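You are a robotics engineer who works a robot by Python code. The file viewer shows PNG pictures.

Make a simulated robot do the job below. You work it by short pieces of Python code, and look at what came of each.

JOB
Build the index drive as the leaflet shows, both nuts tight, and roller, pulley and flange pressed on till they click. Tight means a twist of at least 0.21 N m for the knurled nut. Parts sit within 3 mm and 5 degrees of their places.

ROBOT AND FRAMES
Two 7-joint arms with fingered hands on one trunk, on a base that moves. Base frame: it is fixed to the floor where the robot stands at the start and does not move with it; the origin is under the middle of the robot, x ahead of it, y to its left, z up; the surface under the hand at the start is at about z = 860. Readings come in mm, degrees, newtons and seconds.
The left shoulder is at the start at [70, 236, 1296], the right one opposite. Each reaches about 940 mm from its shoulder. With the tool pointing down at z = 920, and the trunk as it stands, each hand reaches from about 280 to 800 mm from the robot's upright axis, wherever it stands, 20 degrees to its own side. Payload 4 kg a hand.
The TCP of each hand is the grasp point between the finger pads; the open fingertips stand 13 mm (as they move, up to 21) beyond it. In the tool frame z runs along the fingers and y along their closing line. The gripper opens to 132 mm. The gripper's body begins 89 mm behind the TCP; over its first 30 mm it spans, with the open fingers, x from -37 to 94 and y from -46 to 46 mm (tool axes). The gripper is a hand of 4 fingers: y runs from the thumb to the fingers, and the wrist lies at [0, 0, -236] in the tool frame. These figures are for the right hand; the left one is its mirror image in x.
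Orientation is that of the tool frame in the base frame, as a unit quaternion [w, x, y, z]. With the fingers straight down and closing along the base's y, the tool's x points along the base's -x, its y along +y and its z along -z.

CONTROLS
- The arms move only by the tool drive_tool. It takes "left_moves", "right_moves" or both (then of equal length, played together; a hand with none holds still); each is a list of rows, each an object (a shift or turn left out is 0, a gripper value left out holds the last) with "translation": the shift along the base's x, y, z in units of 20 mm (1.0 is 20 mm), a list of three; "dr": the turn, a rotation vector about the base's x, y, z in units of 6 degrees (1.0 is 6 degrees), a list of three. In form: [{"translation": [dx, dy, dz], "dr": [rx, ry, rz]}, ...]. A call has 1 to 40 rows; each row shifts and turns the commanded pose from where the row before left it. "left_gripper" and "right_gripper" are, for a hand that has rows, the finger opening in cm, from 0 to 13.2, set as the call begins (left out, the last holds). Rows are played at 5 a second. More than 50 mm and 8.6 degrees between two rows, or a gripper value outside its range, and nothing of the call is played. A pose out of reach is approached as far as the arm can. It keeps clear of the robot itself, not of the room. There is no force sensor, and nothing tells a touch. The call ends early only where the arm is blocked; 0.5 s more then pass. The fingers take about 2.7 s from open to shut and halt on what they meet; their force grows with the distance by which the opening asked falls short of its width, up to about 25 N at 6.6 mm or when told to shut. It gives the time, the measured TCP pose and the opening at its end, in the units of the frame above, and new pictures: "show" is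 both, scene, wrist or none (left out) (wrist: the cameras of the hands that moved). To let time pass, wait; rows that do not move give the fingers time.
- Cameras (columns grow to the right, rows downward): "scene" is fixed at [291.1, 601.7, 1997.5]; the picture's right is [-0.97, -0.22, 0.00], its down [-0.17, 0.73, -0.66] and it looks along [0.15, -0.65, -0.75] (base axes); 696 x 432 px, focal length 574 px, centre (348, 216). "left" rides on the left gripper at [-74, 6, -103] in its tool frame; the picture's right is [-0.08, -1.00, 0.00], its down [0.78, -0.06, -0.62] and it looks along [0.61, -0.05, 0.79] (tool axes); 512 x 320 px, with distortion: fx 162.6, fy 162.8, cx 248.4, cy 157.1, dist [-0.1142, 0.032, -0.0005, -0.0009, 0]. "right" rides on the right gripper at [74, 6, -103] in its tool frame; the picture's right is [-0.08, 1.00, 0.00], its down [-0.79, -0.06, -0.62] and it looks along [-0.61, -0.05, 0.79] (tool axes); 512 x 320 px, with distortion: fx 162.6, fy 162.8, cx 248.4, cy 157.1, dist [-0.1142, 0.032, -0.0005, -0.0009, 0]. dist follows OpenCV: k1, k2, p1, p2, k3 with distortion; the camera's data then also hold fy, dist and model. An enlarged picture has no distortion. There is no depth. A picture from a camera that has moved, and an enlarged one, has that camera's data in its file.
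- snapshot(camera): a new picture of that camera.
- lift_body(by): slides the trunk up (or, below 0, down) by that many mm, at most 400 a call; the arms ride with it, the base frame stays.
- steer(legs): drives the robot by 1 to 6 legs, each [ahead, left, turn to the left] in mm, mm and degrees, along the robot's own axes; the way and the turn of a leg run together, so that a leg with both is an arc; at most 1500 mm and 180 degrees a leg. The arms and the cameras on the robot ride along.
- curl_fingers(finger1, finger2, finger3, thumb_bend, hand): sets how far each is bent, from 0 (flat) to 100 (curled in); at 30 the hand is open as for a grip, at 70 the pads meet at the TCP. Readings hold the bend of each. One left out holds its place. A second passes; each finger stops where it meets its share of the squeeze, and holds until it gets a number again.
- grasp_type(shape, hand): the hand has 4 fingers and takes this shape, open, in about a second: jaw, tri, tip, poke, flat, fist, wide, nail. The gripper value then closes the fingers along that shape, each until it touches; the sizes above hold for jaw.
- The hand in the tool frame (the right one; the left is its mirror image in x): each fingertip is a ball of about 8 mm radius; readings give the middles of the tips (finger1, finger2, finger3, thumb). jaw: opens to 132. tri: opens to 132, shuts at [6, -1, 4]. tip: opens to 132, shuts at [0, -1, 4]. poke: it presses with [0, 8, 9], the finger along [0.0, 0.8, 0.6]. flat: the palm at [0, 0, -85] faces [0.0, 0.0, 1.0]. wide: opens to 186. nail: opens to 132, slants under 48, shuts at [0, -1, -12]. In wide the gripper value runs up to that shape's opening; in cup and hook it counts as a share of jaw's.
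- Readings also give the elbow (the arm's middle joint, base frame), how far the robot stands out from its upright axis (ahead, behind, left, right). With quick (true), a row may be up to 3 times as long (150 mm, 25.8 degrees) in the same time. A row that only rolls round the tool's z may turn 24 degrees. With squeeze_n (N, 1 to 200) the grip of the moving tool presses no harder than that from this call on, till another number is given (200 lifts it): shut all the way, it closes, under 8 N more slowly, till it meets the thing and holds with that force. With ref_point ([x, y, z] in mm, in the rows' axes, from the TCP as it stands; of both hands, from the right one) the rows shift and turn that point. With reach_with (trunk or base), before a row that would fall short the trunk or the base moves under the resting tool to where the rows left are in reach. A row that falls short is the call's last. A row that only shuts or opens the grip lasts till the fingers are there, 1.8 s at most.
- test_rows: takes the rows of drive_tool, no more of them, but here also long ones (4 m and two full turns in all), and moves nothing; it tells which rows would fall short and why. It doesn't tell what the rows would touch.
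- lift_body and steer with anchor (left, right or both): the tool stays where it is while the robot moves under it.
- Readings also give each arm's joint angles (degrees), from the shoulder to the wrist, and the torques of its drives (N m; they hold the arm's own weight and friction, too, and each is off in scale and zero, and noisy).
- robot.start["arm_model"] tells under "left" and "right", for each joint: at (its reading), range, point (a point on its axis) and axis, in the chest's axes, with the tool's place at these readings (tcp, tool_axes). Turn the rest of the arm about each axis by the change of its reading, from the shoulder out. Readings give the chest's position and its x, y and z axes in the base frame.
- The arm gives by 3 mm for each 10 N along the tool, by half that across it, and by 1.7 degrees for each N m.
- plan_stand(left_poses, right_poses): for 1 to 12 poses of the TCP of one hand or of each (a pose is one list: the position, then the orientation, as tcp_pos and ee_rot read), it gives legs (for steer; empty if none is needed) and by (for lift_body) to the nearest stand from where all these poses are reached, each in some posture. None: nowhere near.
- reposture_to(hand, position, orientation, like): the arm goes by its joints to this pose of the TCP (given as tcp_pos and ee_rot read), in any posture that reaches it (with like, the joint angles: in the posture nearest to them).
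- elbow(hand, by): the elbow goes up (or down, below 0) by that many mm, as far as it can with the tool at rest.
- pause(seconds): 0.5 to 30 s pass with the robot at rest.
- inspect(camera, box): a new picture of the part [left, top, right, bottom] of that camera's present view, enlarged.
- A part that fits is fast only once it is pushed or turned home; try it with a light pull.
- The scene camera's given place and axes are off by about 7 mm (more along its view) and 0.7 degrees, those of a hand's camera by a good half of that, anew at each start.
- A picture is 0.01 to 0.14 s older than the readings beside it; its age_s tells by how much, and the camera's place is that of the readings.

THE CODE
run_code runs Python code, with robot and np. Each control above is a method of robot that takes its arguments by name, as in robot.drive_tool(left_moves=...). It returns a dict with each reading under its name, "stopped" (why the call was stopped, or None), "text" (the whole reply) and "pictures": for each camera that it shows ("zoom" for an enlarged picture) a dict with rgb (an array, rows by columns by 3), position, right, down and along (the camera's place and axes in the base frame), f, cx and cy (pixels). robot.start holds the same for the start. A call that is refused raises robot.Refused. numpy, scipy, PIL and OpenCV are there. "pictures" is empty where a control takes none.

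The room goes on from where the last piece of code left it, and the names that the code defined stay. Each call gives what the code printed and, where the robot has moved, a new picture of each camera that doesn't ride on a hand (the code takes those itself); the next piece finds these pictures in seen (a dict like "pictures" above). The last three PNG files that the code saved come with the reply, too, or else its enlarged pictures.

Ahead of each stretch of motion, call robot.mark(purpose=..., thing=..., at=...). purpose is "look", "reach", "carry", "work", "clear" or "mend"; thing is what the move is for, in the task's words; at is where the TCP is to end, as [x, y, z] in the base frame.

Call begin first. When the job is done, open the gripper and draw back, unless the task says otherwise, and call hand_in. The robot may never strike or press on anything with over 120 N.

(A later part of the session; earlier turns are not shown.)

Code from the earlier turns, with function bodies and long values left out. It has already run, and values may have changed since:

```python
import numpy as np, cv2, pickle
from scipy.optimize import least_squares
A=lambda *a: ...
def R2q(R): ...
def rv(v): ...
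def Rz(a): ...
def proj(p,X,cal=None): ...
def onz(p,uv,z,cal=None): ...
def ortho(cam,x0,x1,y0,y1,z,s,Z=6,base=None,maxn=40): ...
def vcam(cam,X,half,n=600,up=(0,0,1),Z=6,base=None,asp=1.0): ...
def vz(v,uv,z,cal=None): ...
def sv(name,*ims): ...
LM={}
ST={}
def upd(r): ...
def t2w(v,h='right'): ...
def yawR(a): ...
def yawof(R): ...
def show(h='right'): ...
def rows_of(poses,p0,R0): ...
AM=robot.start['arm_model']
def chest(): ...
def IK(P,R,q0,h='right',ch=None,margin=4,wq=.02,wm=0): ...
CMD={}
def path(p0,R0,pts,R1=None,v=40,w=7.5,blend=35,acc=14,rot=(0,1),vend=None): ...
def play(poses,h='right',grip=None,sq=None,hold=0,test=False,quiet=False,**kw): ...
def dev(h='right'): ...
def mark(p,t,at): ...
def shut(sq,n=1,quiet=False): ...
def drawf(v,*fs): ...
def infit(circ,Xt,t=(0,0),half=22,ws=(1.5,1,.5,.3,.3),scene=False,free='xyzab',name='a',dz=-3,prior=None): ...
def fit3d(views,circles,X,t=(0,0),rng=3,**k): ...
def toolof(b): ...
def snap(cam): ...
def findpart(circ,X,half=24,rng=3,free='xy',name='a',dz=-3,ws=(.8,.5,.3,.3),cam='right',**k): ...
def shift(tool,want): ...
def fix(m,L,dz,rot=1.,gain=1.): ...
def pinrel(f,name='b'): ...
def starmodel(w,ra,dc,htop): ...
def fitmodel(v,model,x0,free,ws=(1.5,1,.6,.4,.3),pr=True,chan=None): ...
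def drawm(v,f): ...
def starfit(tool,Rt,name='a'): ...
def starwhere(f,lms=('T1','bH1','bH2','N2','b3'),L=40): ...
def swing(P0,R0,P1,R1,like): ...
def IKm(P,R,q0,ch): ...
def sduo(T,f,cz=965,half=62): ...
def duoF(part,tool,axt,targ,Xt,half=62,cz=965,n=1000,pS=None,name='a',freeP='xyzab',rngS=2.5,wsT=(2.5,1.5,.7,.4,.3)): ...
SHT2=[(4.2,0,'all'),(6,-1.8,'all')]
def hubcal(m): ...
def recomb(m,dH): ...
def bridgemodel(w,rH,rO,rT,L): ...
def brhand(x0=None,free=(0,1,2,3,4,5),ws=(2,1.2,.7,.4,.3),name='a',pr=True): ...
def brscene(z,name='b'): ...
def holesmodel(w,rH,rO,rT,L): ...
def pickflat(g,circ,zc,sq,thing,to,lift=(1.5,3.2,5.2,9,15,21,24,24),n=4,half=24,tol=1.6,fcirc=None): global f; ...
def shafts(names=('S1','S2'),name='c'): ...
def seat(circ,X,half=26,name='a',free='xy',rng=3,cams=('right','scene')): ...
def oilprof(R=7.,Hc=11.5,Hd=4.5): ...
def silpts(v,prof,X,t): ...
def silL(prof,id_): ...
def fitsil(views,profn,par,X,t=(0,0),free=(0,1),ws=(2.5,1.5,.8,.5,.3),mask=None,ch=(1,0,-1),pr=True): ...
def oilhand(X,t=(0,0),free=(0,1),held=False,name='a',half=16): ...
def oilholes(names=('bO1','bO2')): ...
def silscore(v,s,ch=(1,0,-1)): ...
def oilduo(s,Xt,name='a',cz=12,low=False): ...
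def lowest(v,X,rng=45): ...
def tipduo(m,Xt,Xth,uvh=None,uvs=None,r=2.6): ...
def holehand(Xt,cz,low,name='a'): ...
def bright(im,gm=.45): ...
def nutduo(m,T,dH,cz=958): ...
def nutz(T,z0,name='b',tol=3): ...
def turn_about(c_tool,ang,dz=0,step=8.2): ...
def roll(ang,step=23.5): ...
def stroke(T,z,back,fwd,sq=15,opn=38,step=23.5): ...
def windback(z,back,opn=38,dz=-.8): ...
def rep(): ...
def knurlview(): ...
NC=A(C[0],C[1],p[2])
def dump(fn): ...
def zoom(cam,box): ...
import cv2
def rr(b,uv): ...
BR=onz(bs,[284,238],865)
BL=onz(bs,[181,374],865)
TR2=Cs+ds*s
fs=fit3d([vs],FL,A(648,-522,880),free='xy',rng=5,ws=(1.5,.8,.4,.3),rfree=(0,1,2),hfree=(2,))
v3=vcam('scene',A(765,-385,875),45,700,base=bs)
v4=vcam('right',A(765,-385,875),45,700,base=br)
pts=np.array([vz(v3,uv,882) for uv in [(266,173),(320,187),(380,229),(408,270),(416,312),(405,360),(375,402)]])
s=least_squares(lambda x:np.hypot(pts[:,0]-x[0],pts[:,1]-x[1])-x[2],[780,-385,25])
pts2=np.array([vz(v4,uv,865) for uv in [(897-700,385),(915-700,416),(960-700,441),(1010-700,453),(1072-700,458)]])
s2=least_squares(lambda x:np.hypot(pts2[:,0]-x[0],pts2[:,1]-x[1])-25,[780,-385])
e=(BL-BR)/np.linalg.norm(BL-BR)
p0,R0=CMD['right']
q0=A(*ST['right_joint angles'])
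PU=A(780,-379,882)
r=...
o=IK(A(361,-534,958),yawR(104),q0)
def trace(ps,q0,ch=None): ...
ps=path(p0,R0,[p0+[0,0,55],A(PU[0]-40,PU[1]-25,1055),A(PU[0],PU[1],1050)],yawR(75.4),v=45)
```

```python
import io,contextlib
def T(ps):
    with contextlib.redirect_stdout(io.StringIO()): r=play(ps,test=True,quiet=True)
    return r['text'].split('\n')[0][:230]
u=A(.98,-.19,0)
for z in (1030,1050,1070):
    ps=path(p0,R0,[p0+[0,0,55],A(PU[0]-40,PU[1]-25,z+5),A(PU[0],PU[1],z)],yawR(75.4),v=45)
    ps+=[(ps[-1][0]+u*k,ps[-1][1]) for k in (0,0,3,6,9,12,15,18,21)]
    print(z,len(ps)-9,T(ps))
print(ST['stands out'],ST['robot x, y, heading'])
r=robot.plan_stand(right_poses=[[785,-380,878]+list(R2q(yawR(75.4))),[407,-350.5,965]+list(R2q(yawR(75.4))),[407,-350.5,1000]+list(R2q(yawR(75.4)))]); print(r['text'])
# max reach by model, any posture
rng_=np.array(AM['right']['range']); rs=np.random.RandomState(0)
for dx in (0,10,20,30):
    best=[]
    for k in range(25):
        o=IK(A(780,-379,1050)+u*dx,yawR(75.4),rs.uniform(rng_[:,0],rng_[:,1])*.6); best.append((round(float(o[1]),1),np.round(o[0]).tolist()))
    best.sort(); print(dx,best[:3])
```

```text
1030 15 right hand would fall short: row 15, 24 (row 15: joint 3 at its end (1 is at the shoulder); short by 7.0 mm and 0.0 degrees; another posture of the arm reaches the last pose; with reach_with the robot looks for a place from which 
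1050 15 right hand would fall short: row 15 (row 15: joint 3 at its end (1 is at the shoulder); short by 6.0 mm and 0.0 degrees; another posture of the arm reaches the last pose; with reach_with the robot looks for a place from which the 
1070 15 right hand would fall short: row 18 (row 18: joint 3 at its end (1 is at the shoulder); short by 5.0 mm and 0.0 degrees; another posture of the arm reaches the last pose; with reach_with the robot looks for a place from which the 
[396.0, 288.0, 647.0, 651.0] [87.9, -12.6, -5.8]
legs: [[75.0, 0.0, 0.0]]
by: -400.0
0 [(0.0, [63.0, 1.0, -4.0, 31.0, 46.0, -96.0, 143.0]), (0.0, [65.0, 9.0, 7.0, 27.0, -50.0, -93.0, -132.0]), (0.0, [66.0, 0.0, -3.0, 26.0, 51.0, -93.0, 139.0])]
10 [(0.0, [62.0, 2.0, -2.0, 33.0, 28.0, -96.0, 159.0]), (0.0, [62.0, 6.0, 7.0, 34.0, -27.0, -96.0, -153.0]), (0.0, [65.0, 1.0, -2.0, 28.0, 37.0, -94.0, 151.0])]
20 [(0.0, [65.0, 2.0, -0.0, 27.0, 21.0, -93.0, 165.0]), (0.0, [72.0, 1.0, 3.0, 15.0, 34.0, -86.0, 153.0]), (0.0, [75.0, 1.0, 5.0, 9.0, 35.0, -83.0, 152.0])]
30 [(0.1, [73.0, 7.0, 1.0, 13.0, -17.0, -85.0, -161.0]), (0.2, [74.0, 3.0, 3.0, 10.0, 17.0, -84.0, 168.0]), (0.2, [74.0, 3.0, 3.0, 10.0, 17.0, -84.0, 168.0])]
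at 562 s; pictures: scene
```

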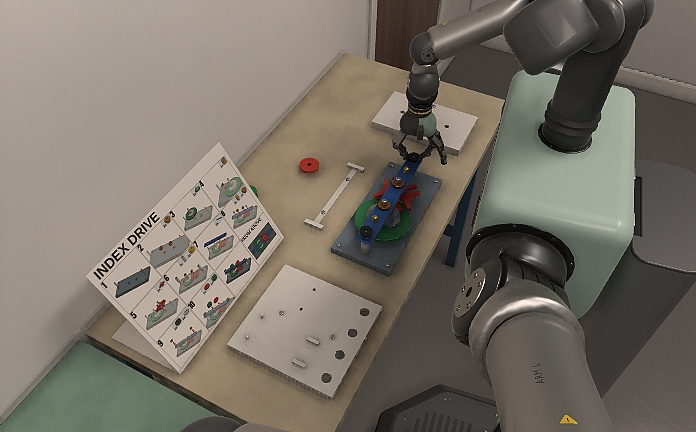

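```python
bs=snap('scene')
for uv in [(337,432),(400,306),(450,205),(503,100)]: print('table edge',onz(bs,uv,864))
for nm,uv in dict(shoulderTopRightFront=(520,75),topLeftFront=(480,222),topLeftBack=(634,245),topRightBack=(635,95)).items():
    print(nm,[np.round(onz(bs,uv,z)) for z in (1400,1450,1500)])
im=zoom('scene',[400,60,696,432])['rgb']; sv('a',bright(cv2.resize(im,None,fx=2,fy=2),.7))
bl=snap('left'); im=zoom('left',[240,70,460,260])['rgb']; sv('b',bright(cv2.resize(im,None,fx=2,fy=2),.7))
print(robot.start['text'][:1500])
```

```text
table edge [400.16 190.31 864.  ]
table edge [ 324.8  -125.45  864.  ]
table edge [ 244.23 -468.2   864.  ]
table edge [ 124.95 -962.76  864.  ]
shoulderTopRightFront [array([ 178., -302., 1400.]), array([ 187., -226., 1450.]), array([ 197., -150., 1500.])]
topLeftFront [array([ 224.,   61., 1400.]), array([ 229.,  107., 1450.]), array([ 235.,  152., 1500.])]
topLeftBack [array([  20.,   56., 1400.]), array([  43.,  102., 1450.]), array([  66.,  148., 1500.])]
topRightBack [array([ -16., -287., 1400.]), array([  10., -213., 1450.]), array([  36., -138., 1500.])]
time: 0.0
left_tcp_pos: [484.4, -26.5, 1218.5]
left_ee_rot: [-0.001, 0.0, 1.0, 0.001]
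left_grip_width: 132.1
left_shape: jaw
left_bend: [30.0, 30.0, 30.0, 30.0]
left_fingertips: [[-23.3, 74.1, 4.3], [0.3, 73.6, 5.4], [23.2, 73.2, 4.4], [0.3, -76.3, 4.3]]
left_joint angles: [132.2, 4.5, -104.6, 87.6, -81.5, 42.3, -99.2]
left_joint torques: [23.75, 3.92, 5.58, -5.37, -0.1, -0.03, 0.05]
left_elbow: [332.0, 230.6, 1526.1]
right_tcp_pos: [430.0, -515.7, 1126.2]
right_ee_rot: [0.0, 0.0, 1.0, 0.0]
right_grip_width: 132.0
right_shape: jaw
right_bend: [30.0, 30.0, 30.0, 30.0]
right_fingertips: [[23.4, 74.4, 6.2], [0.2, 74.2, 5.2], [-22.9, 74.3, 5.1], [0.4, -75.3, 4.2]]
right_joint angles: [-11.5, 121.2, 8.9, 103.2, -77.9, 28.5, 22.0]
right_joint torques: [9.51, 14.27, 7.6, -3.09, -0.02, 0.05, -0.01]
right_elbow: [136.1, -530.3, 1469.9]
trunk travel left (down, up): [-775.0, 165.0]
robot x, y, heading: [-0.1, -2.9, -0.1]
stands out: [585.0, 288.0, 302.0, 612.0]
chest position: [4.6, -2.4, 1295.1]
chest axes: [[1.0, 0.0, -0.003], [0.0, 1.0, 0.0019], [0.003, -0.0019, 1.0]]
at 562 s; pictures: a.png, b.png
```

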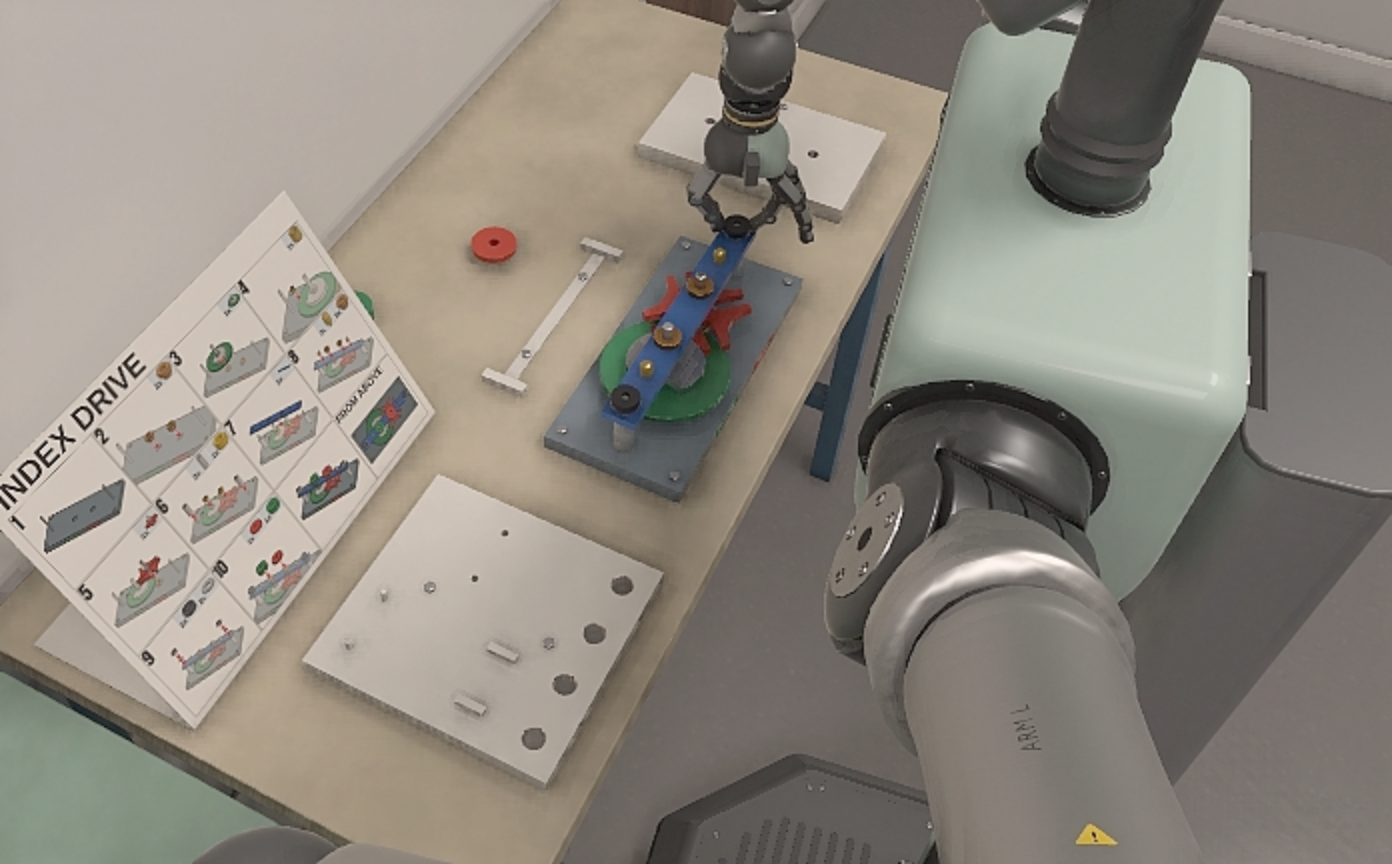

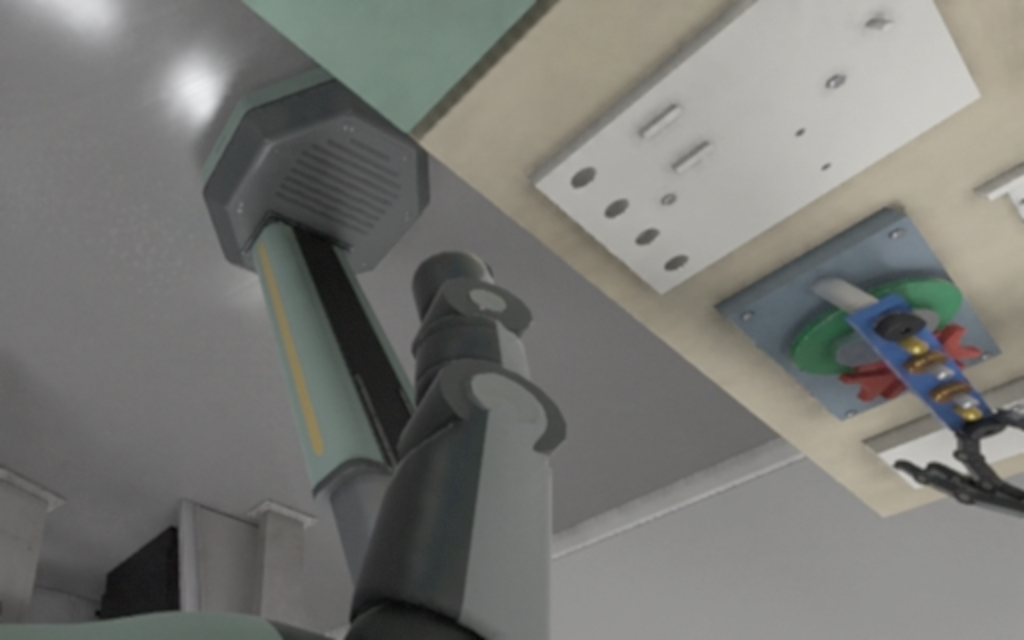

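```python
qe=A(90,23,-106,37,-80,13,-69)
for dx in (-20,-10,0,10,20):
    for z in (1020,1050,1080):
        o=IK(A(780,-379,z)+u*dx,yawR(75.4),qe,margin=0); print(dx,z,np.round(o[0]),round(float(o[1]),1))
print('lean about the closing axis')
for yaw in (169,150):
  for lean in (6,10):
    R=yawR(yaw); Rl=R@rv(A(0,lean,0)); 
    if (Rl[:,2]@u)<0: Rl=R@rv(A(0,-lean,0))
    for z in (980,1010,1040):
        o=IK(A(780,-379,z),Rl,qe+[0,0,0,0,0,0,75-yaw]); print(yaw,lean,z,np.round(o[0]),round(float(o[1]),1))
print('base turned')
c0,Rc=chest()
for a in (6,9,12):
    ch2=(c0,Rz(a)@Rc)
    for P,qq in ((A(780,-379,1050),qe),(A(780,-379,1020),qe),(A(407,-350.5,965),A(90,66,-125,132,-57,-33,-23)),(A(407,-350.5,1000),A(90,66,-125,132,-57,-33,-23)),(A(386,-433,1000),A(90,66,-125,132,-57,-33,-23))):
        o=IK(P,yawR(75.4),qq,ch=ch2); print(a,P,np.round(o[0]),round(float(o[1]),1))
for P in (A(407,-350.5,965),A(407,-350.5,1000)):
    o=IK(P,yawR(75.4),A(90,66,-125,132,-57,-33,-23)); print(0,P,np.round(o[0]),round(float(o[1]),1))
```

```text
-20 1020 [  88.    8. -136.   23.  -65.   41.  -56.] 0.1
-20 1050 [  91.    9. -133.   24.  -71.   39.  -60.] 0.1
-20 1080 [  93.    9. -131.   24.  -75.   38.  -62.] 0.1
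-10 1020 [  88.    6. -147.   22.  -58.   50.  -49.] 0.3
-10 1050 [  91.    6. -145.   24.  -62.   49.  -52.] 0.1
-10 1080 [  94.    7. -143.   25.  -66.   49.  -55.] 0.1
0 1020 [  88.    6. -147.   21.  -57.   50.  -48.] 7.0
0 1050 [  91.    6. -147.   22.  -60.   51.  -50.] 5.1
0 1080 [  94.    6. -147.   23.  -63.   52.  -52.] 4.3
10 1020 [  87.    6. -147.   20.  -56.   50.  -48.] 13.6
10 1050 [  91.    6. -147.   22.  -59.   51.  -50.] 11.7
10 1080 [  94.    6. -147.   23.  -62.   52.  -52.] 10.9
20 1020 [  87.    6. -147.   20.  -54.   49.  -47.] 20.3
20 1050 [  90.    6. -147.   21.  -58.   51.  -49.] 18.4
20 1080 [  93.    6. -147.   23.  -61.   52.  -51.] 17.5
lean about the closing axis
169 6 980 [  83.    9. -128.   20.  -61.   30. -151.] 0.1
169 6 1010 [  85.   11. -119.   21.  -67.   23. -157.] 0.0
169 6 1040 [  88.   13. -112.   24.  -72.   18. -159.] 0.0
169 10 980 [  82.   18. -105.   33.  -64.    6. -156.] 0.0
169 10 1010 [  85.   21. -103.   38.  -67.    5. -155.] 0.0
169 10 1040 [  88.   22. -103.   41.  -70.    5. -154.] 0.0
150 6 980 [  83.    7. -133.   20.  -59.   33. -129.] 0.1
150 6 1010 [  86.    9. -124.   21.  -67.   26. -135.] 0.0
150 6 1040 [  88.   10. -117.   22.  -72.   21. -139.] 0.0
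150 10 980 [  82.   15. -107.   30.  -66.    6. -137.] 0.0
150 10 1010 [  85.   18. -106.   35.  -69.    4. -136.] 0.0
150 10 1040 [  88.   19. -105.   38.  -72.    4. -135.] 0.0
base turned
6 [ 780. -379. 1050.] [  90.   16. -128.   23.  -73.   34.  -63.] 0.0
6 [ 780. -379. 1020.] [  88.   15. -132.   23.  -68.   37.  -60.] 0.1
6 [ 407.  -350.5  965. ] [  93.   72. -125.  129.  -63.  -19.  -23.] 0.0
6 [ 407.  -350.5 1000. ] [  97.   74. -123.  133.  -69.  -16.  -20.] 0.0
6 [ 386. -433. 1000.] [  96.   91. -119.  129.  -72.  -14.  -40.] 0.0
9 [ 780. -379. 1050.] [  89.   25. -109.   27.  -80.   17.  -68.] 0.0
9 [ 780. -379. 1020.] [  86.   23. -112.   24.  -76.   20.  -68.] 0.0
9 [ 407.  -350.5  965. ] [  92.   77. -126.  131.  -63.  -21.  -24.] 0.0
9 [ 407.  -350.5 1000. ] [  97.   80. -123.  135.  -70.  -17.  -21.] 0.0
9 [ 386. -433. 1000.] [  94.   97. -117.  130.  -72.  -15.  -41.] 0.0
12 [ 780. -379. 1050.] [  89.   34. -105.   37.  -80.   12.  -65.] 0.0
12 [ 780. -379. 1020.] [  86.   32. -105.   34.  -77.   12.  -65.] 0.0
12 [ 407.  -350.5  965. ] [  92.   83. -126.  132.  -64.  -22.  -25.] 0.0
12 [ 407.  -350.5 1000. ] [  96.   85. -122.  136.  -71.  -18.  -22.] 0.0
12 [ 386. -433. 1000.] [  91.  102. -115.  131.  -72.  -15.  -42.] 0.0
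0 [ 407.  -350.5  965. ] [  92.   62. -123.  126.  -63.  -17.  -22.] 0.0
0 [ 407.  -350.5 1000. ] [  97.   64. -122.  130.  -68.  -13.  -20.] 0.0
at 562 s; pictures: none, as the robot has not moved
```

```python
print(ST['left_tcp_pos'],ST['left_elbow'])
o=ortho('left',0,900,200,1100,864,1.5,Z=2); sv('a',o['rgb'] if isinstance(o,dict) else o)
mark('clear','knurled nut',[NC[0],NC[1],1015])
p0,R0=CMD['right']
ps=[CMD['right']]*3+path(p0,R0,[p0+[0,0,57]],yawR(90),v=25,rot=(.3,1))
print(T(ps))
r=play(ps,grip=70)
```

```text
[442.8, 510.8, 1214.6] [158.0, 505.5, 1609.7]
every row is in reach
t 565.2 right [ 361.5 -532.4 1015.1] yaw 89.84 z-axis [-0.   -0.16] grip 68.8 tip stop None
   tips [[22.8, 102.0, -12.1], [0.4, 42.9, 5.3], [-22.8, 94.9, -5.8], [0.2, -44.4, 3.7]] bend [1.0, 49.0, 7.0, 50.0]
   q [14.6, 96.7, -37.7, 118.9, -66.6, -5.2, -71.0] tau [5.88, 14.88, 7.78, 0.7, -0.18, 0.04, 0.01] elbow [108.6, -603.9, 1446.0]
   dev [ 0.19  1.31  0.04 -0.16  0.   -0.16]
at 565 s; pictures: scene, a.png
```

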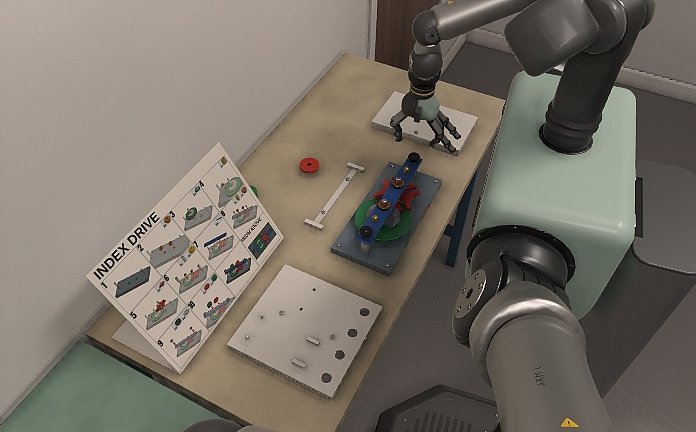

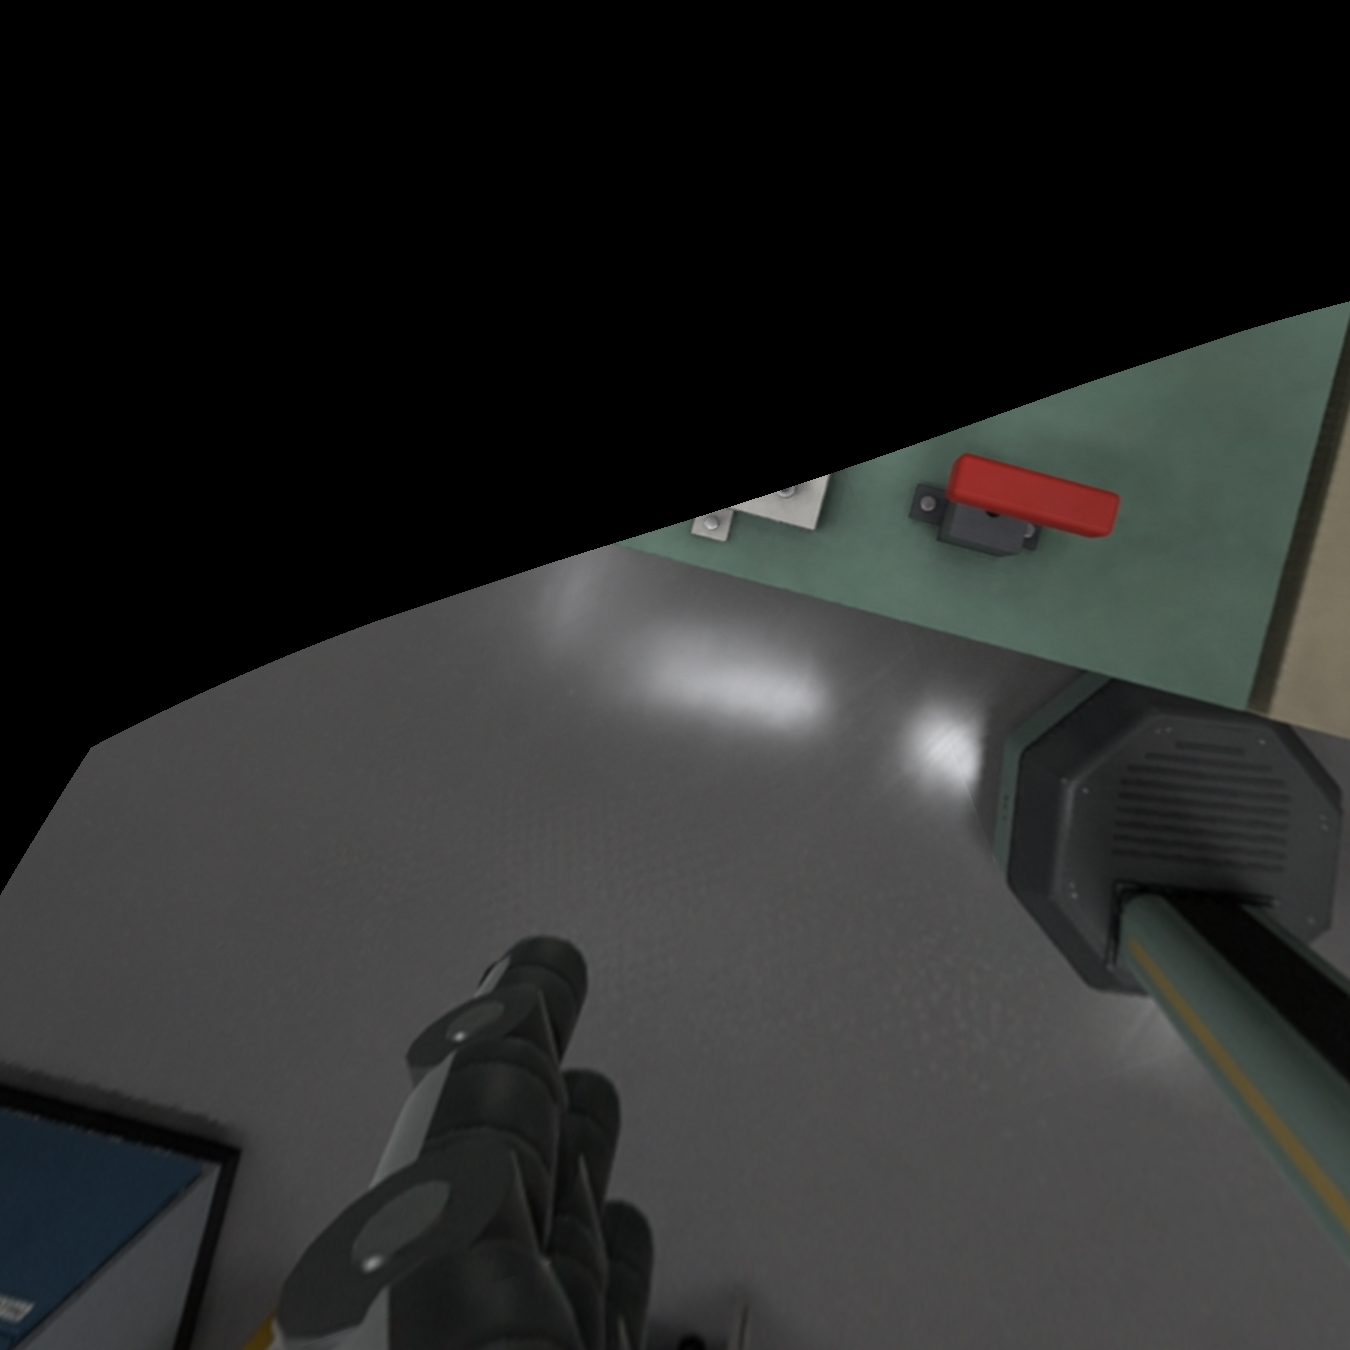

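```python
mark('reach','pulley',[780,-379,1040])
x0,y0,h0=ST['robot x, y, heading']
r=robot.steer(legs=[[0,0,12]]); upd(r); x1,y1,h1=ST['robot x, y, heading']; print(r['stopped'],(x0,y0,h0),(x1,y1,h1))
Rd=Rz(h1-h0)
for h in CMD:
    p,R=CMD[h]; CMD[h]=(Rd@(p-A(x0,y0,0))+A(x1,y1,0),Rd@R)
show()
p0,R0=CMD['right']
ps=path(p0,R0,[A(740,-410,1040),A(778,-386,1040)],yawR(75.4),v=45)
print(len(ps),T(ps)); q=trace(ps,A(*ST['right_joint angles']))
```

```text
None (87.8, -12.5, -5.8) (84.2, -13.9, 6.1)
t 566.5 right [ 463.1 -465.2 1014.4] yaw 101.93 z-axis [-0.07 -0.09] grip 68.8 tip stop None
   tips [[22.8, 102.0, -12.1], [0.4, 42.9, 5.3], [-22.8, 94.9, -5.8], [0.2, -44.4, 3.7]] bend [1.0, 49.0, 7.0, 50.0]
   q [14.6, 96.6, -37.7, 118.8, -66.7, -5.2, -71.2] tau [5.69, 15.81, 7.1, 1.31, 0.03, 0.11, -0.09] elbow [231.1, -583.5, 1444.4]
11 every row is in reach
[ 466. -466. 1016.] 101 [ 15.  95. -37. 117. -68.  -5. -72.] [np.float64(0.0)]
[ 485. -462. 1017.] 100 [ 18.  90. -34. 114. -75.  -7. -71.] [np.float64(0.0)]
[ 517. -456. 1020.] 97 [ 46.  84. -58. 108. -80.  -8. -69.] [np.float64(0.1)]
[ 559. -447. 1024.] 94 [ 71.  78. -82. 101. -80.  -6. -66.] [np.float64(0.0)]
[ 600. -439. 1028.] 90 [ 79.  72. -90.  93. -80.  -4. -63.] [np.float64(0.0)]
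[ 642. -430. 1031.] 87 [ 83.  65. -94.  84. -80.  -2. -62.] [np.float64(0.0)]
[ 683. -422. 1035.] 84 [ 85.  58. -96.  73. -80.   1. -62.] [np.float64(0.0)]
[ 725. -412. 1038.] 80 [ 87.  49. -98.  60. -80.   3. -63.] [np.float64(0.0)]
[ 755. -400. 1040.] 78 [  87.   41. -100.   47.  -80.    6.  -65.] [np.float64(0.0)]
[ 772. -390. 1040.] 76 [  87.   36. -102.   38.  -80.    9.  -66.] [np.float64(0.0)]
[ 778. -386. 1040.] 75 [  87.   33. -103.   35.  -80.   10.  -67.] [np.float64(0.0)]
at 566 s; pictures: scene
```

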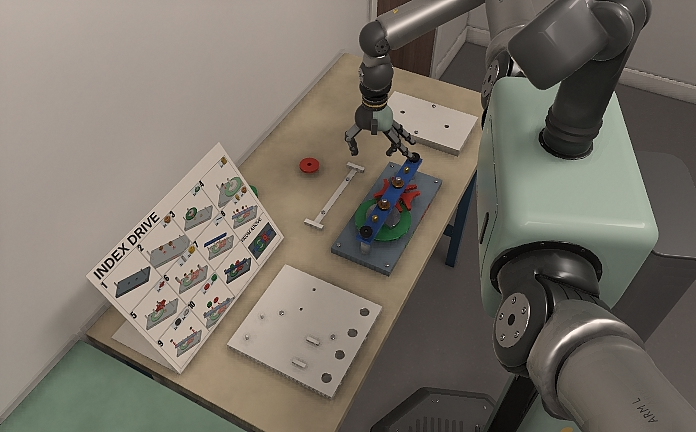

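```python
print(dev(),CMD['right'][0])
br=snap('right')
v=vcam('right',A(780,-379,875),45,700,base=br); v2=vcam('right',A(647.4,-520,875),45,700,base=br)
v3=vcam('right',LM['S1']+[0,0,-10],35,700,base=br); ft=fit3d([v3],SHT2,LM['S1'],free='xy',rng=6,ws=(.8,.4,.3))
sv('a',drawf(v),drawf(v2,fs)); sv('b',drawf(v3,ft))
```

```text
[ 3.8   2.31 -0.66 -0.09  0.07  0.03] [ 459.3  -467.51 1015.06]
fit [ 409.29 -352.47  968.  ] lean [0. 0.] r [4.2 6. ] h [ 0.  -1.8] q 0.104 n 102
at 566 s; pictures: a.png, b.png
```

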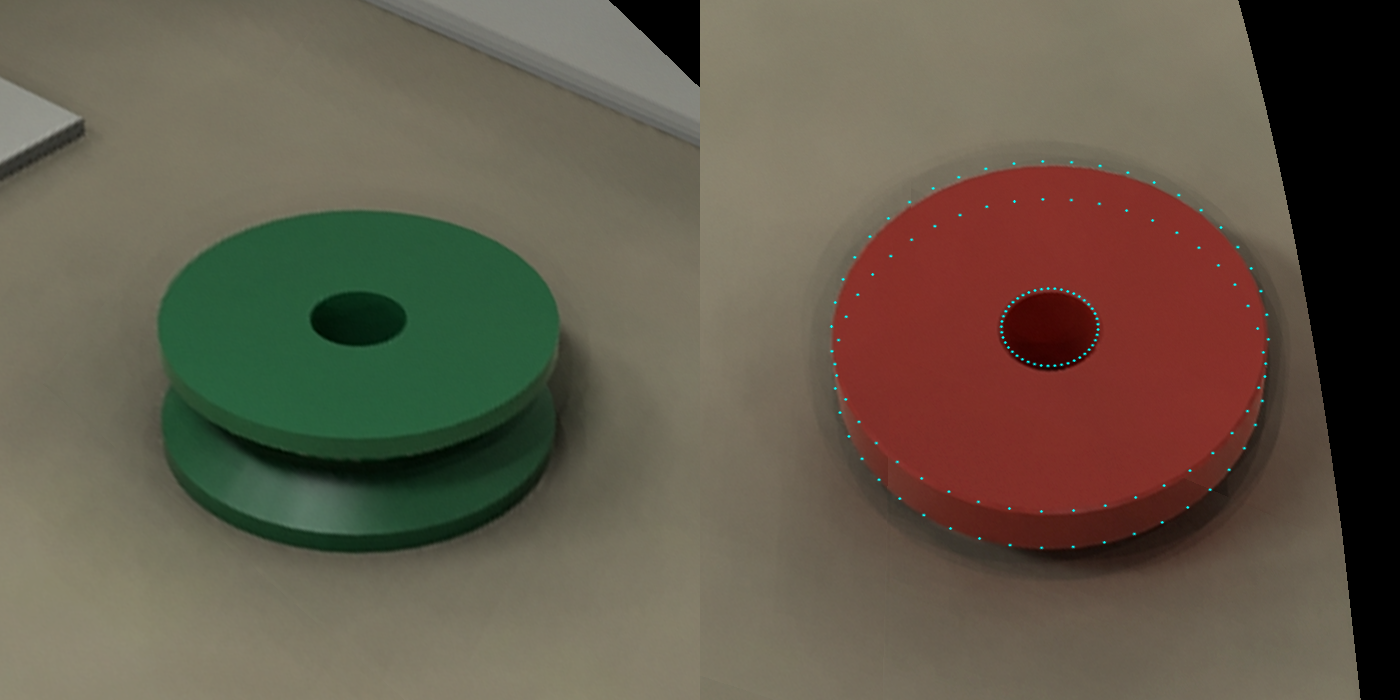

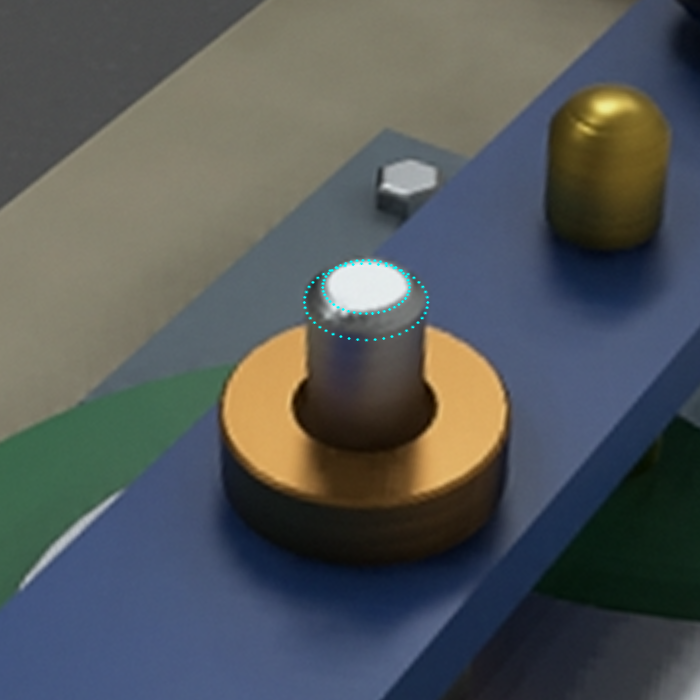

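```python
CMD['right']=(A(463.1,-465.2,1015.0)-A(-.1,1.2,0),CMD['right'][1])
PL=[(6.15,0,'all'),(26,0,'far'),(26,-3,'near'),(26,-18,'nearn')]
fp=fit3d([v],PL,A(780,-379,882),free='xy',rng=5,ws=(1.5,.8,.4,.3),rfree=(0,1),hfree=(2,3))
sv('a',drawf(v,fp))
p0,R0=CMD['right']
ps=path(p0,R0,[A(735,-410,1040),A(779,-384,1040)],yawR(75.4),v=45)
t=T(ps); print(t)
if 'every row' in t:
    r=play(ps,hold=0)
    g=findpart(PL,fp['X'],half=40,rng=6,free='xyz',dz=-6,name='b')
```

```text
fit [ 777.75 -381.38  882.  ] lean [0. 0.] r [ 6.04 25.35 26.   26.  ] h [  0.     0.    -2.55 -17.01] q 0.036 n 184
every row is in reach
t 570.2 right [ 778.  -382.4 1039.7] yaw 75.30 z-axis [-0.04 -0.32] grip 68.4 tip stop None
   tips [[22.8, 102.0, -12.1], [0.4, 42.9, 5.3], [-22.8, 94.9, -5.8], [0.2, -44.4, 3.7]] bend [1.0, 49.0, 7.0, 50.0]
   q [93.5, 35.5, -118.3, 45.8, -72.3, 19.9, -56.7] tau [22.69, -1.85, 6.02, -2.49, -0.08, -0.1, 0.02] elbow [496.9, -386.2, 1423.4]
   dev [-1.    1.6  -0.3  -0.32  0.04 -0.1 ]
fit [ 783.86 -378.7   877.58] lean [0. 0.] r [ 6.15 26.   26.   26.  ] h [  0.   0.  -3. -18.] q 0.054 n 192
   in tool [ -6.23  -3.84 162.95] tcp [ 778.63 -383.42 1040.54] cmd [ 779. -384. 1040.]
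at 570 s; pictures: scene, a.png, b.png
```

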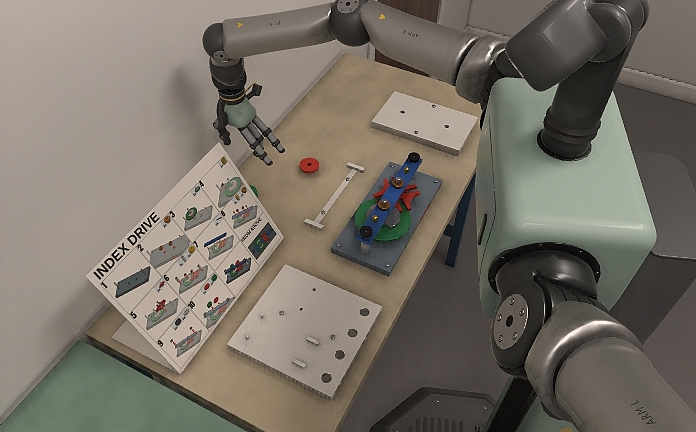

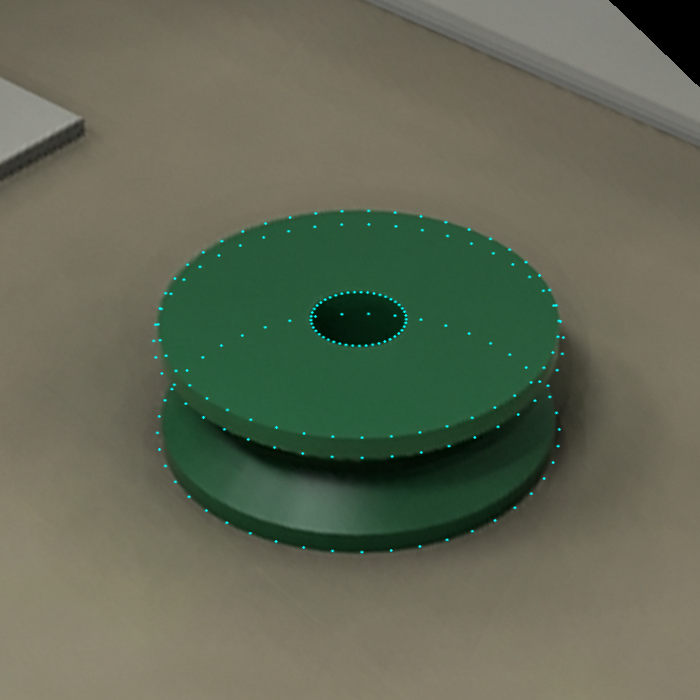

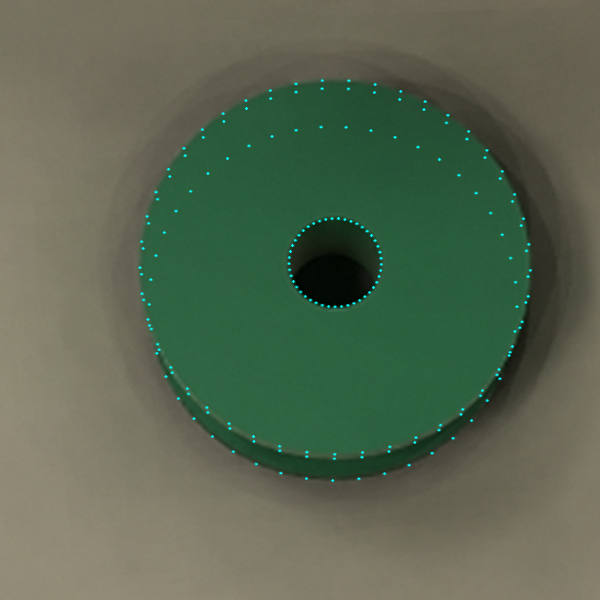

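```python
br=snap('right'); im=cv2.resize(br['rgb'],None,fx=2.4,fy=2.4,interpolation=cv2.INTER_CUBIC)
for s in np.linspace(0,1,21):
    uv=proj(br,BR+(TR2-BR)*s)*2.4; cv2.circle(im,(int(uv[0]),int(uv[1])),3,(0,255,255),-1)
sv('a',im)
b=snap('scene'); v=vcam('scene',t2w(A(0,0,-130)),180,700,base=b,Z=3); sv('b',bright(drawf(v),.7))
```

```text
at 570 s; pictures: a.png, b.png
```

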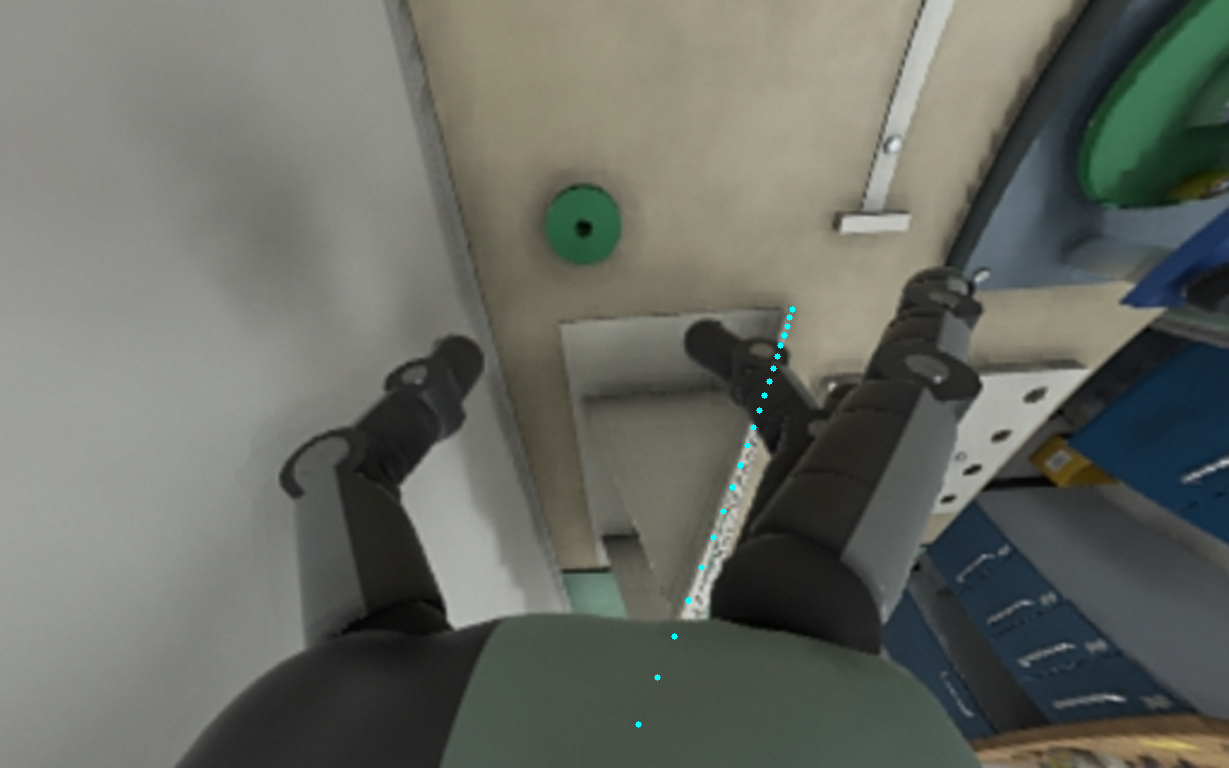

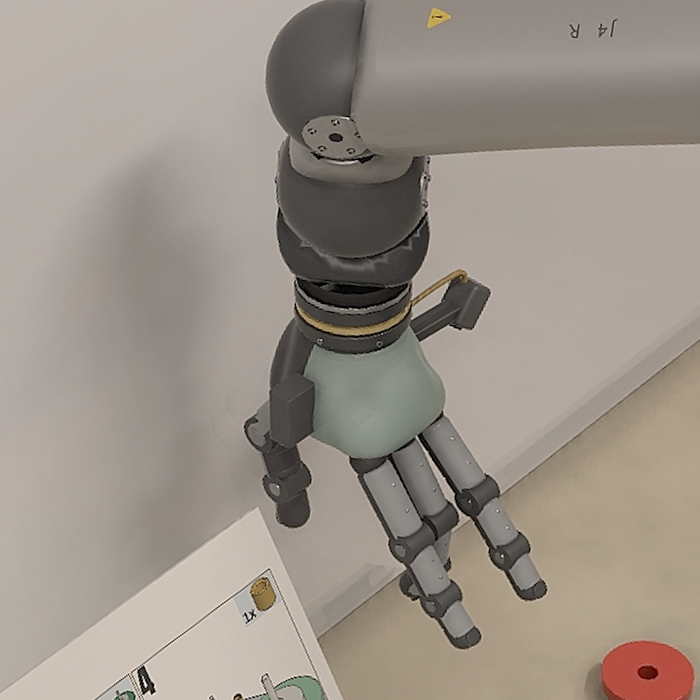

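```python
nn=A(e[1],-e[0],0)
o=ortho('right',700,930,-480,-280,864,3,Z=3,base=br); print(type(o)); 
v=vcam('right',A(860,-400,864),60,600,base=br,up=(0,1,0))
sv('a',drawf(v)); 
gg=v['rgb'].astype(float); row=gg[300]; yel=row[:,0]-row[:,2]; j=np.where(yel>12)[0]; print(j.min(),j.max())
for jj in (j.min(),j.max()):
    X=vz(v,(jj,300),864); print(X,(X-g['X'])@nn)
mark('reach','pulley',[784,-379,878])
r=robot.lift_body(by=-125); upd(r); 
for h in CMD: CMD[h]=(CMD[h][0]+[0,0,-125],CMD[h][1])
show(); print(dev())
PL=[(6.15,0,'all'),(26,0,'far'),(26,-2.7,'near'),(26,-17,'nearn')]
g=findpart(PL,g['X'],half=40,rng=4,free='xyz',dz=-6,name='b',rfree=(0,),hfree=(2,3))
```

```text
<class 'dict'>
0 335
[ 800.2  -403.79  864.  ] 22.150424200651855
[ 867.59 -399.52  864.  ] 86.27285035605036
t 572.3 right [ 777.8 -383.3  916.2] yaw 75.30 z-axis [-0.02 -0.16] grip 68.4 tip stop None
   tips [[22.8, 102.0, -12.1], [0.4, 42.9, 5.3], [-22.8, 94.9, -5.8], [0.2, -44.4, 3.7]] bend [1.0, 49.0, 7.0, 50.0]
   q [92.4, 35.6, -115.4, 44.5, -74.0, 18.1, -58.3] tau [21.33, -1.96, 4.61, -2.22, -0.02, -0.01, -0.08] elbow [492.5, -389.7, 1293.0]
[-1.2   0.7   1.2  -0.16  0.02 -0.1 ]
fit [ 783.74 -377.72  876.74] lean [0. 0.] r [ 6.23 26.   26.   26.  ] h [  0.     0.    -3.32 -18.24] q 0.030 n 191
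   in tool [-6.51 -3.78 39.23] tcp [ 778.42 -383.    915.98] cmd [ 779. -384.  915.]
at 572 s; pictures: scene, a.png, b.png
```

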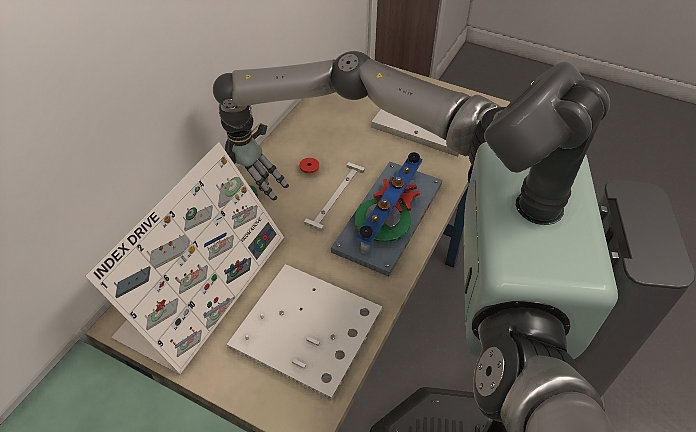

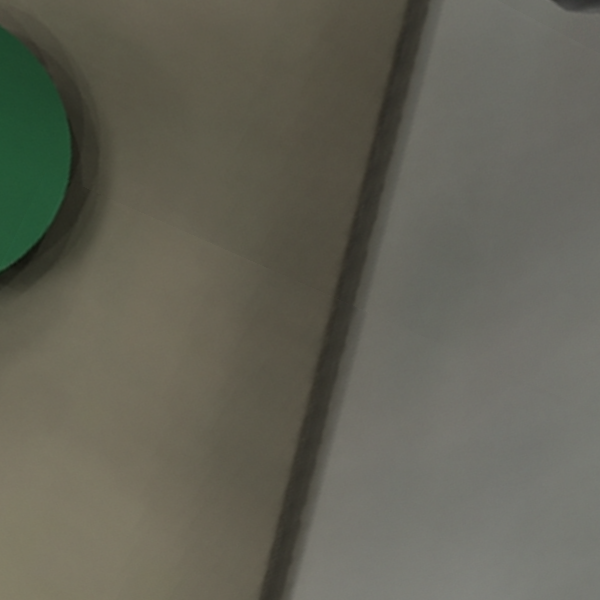

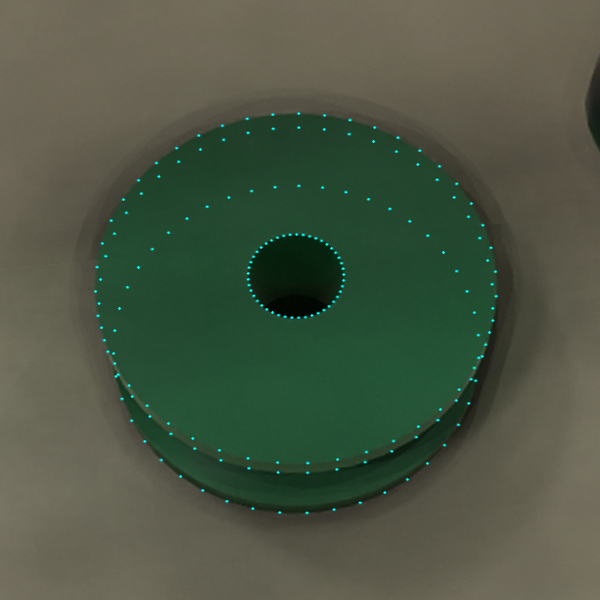

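```python
PL=[(6.2,0,'all'),(26,0,'far'),(26,-3.1,'near'),(26,-18,'nearn')]
d=shift(g['tool'],(0,-.8)); p=CMD['right'][0]+d; print(d)
ps=path(*CMD['right'],[p+[0,0,-14],p+[0,0,-33]],CMD['right'][1],v=12,acc=6,blend=8)
t=T(ps+[(p+[0,0,-43],CMD['right'][1])]); print(t)
if 'every row' in t:
    r=play(ps,hold=1)
    g=findpart(PL,g['X'],half=42,rng=3,free='xyz',dz=-6,name='b')
```

```text
[4.52 5.55 0.  ]
every row is in reach
t 573.6 right [ 783.5 -376.7  882.2] yaw 75.30 z-axis [-0.02 -0.16] grip 68.4 tip stop None
   tips [[22.8, 102.0, -12.1], [0.4, 42.9, 5.3], [-22.8, 94.9, -5.8], [0.2, -44.4, 3.7]] bend [1.0, 49.0, 7.0, 50.0]
   q [88.4, 32.5, -116.1, 39.4, -70.9, 19.5, -58.9] tau [21.93, -0.88, 4.63, -2.89, 0.03, -0.03, 0.03] elbow [498.3, -365.5, 1271.1]
   dev [-0.02  1.75  0.2  -0.16  0.02 -0.1 ]
fit [ 783.05 -378.72  878.75] lean [0. 0.] r [ 6.2 26.  26.  26. ] h [  0.    0.   -3.1 -18. ] q 0.036 n 190
   in tool [ 0.48 -0.69  5.27] tcp [ 782.5  -378.06  884.01] cmd [ 783.52 -378.45  882.  ]
at 574 s; pictures: scene, b.png
```

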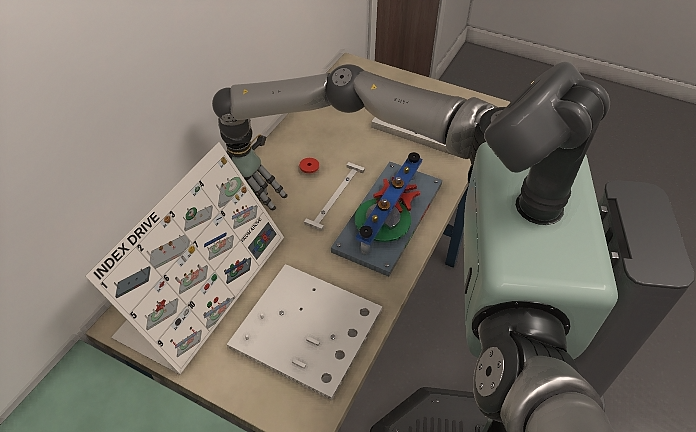

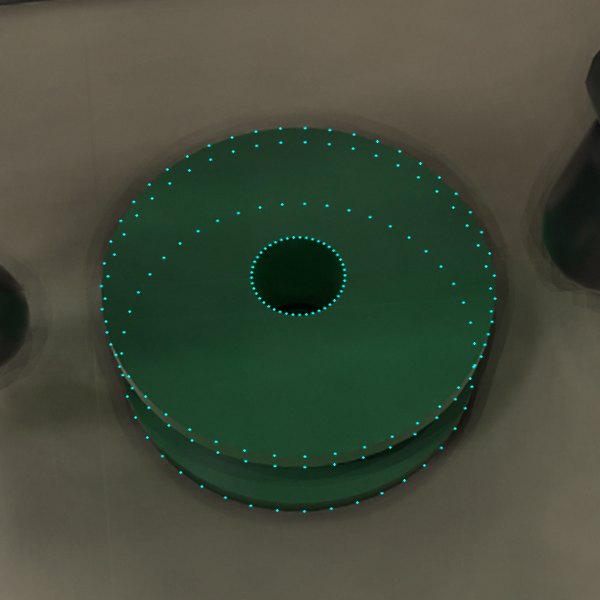

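```python
p=CMD['right'][0]+shift(g['tool'],(0,-.8))*.7; R=CMD['right'][1]
r=play([(p+[0,0,-5],R),(p+[0,0,-8.5],R)],hold=1,quiet=True); print(dev())
g=findpart(PL,g['X'],half=42,rng=3,free='xyz',dz=-6,name='a')
if abs(g['tool'][0])<1.8 and abs(g['tool'][1]+.8)<2.2 and -4.6<g['tool'][2]<-2:
    shut(20,6)
    mark('carry','pulley',[407,-350.5,1005])
    p=CMD['right'][0].copy()
    r=play([(p+[0,0,z],R) for z in (2,6,13,22,30,34)])
    f=infit(PL,g['tool'],(0,0),half=42,dz=-6,name='b')
```

```text
[-0.97  1.86  1.6  -0.23  0.11 -0.1 ]
fit [ 783.5  -377.39  878.46] lean [0. 0.] r [ 6.2 26.  26.  26. ] h [  0.    0.   -3.1 -18. ] q 0.045 n 189
   in tool [ 0.73 -1.   -2.95] tcp [ 782.71 -376.43  875.51] cmd [ 783.37 -378.76  873.5 ]
t 576.7 right [ 782.8 -376.8  874.8] yaw 75.30 z-axis [ 0.05 -0.25] grip 46.5 tip stop None
   tips [[22.5, 88.9, -1.0], [0.2, 31.3, 3.8], [-23.0, 82.2, 1.9], [0.2, -30.1, 3.1]] bend [15.0, 56.0, 19.0, 57.0]
   q [87.4, 31.9, -116.3, 38.2, -70.1, 19.8, -59.0] tau [21.87, -0.12, 4.42, -2.03, -0.11, -0.11, 0.09] elbow [502.4, -367.6, 1264.5]
   dev [-0.57  1.96  1.3  -0.25 -0.05 -0.1 ]
t 578.2 right [ 782.  -376.3  906.1] yaw 75.30 z-axis [ 0.14 -0.18] grip 46.3 tip stop None
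   tips [[23.1, 77.4, 4.0], [0.2, 31.3, 3.8], [-23.0, 82.2, 1.9], [0.2, -30.1, 3.1]] bend [26.0, 55.0, 19.0, 57.0]
   q [91.1, 33.8, -115.4, 42.0, -73.4, 18.6, -58.6] tau [22.32, -1.18, 5.1, -2.27, -0.16, 0.0, -0.07] elbow [499.6, -375.9, 1286.0]
   dev [-1.37  2.46 -1.4  -0.18 -0.14 -0.1 ]
fit [ 779.75 -377.31  910.77] lean [-0.3  -0.08] r [ 6.2 26.  26.  26. ] h [  0.    0.   -3.1 -18. ] q 0.050 n 186
   in tool [ 2.13  1.86 -3.54] lean in tool [0.21 0.31]
at 578 s; pictures: scene, a.png, b.png
```

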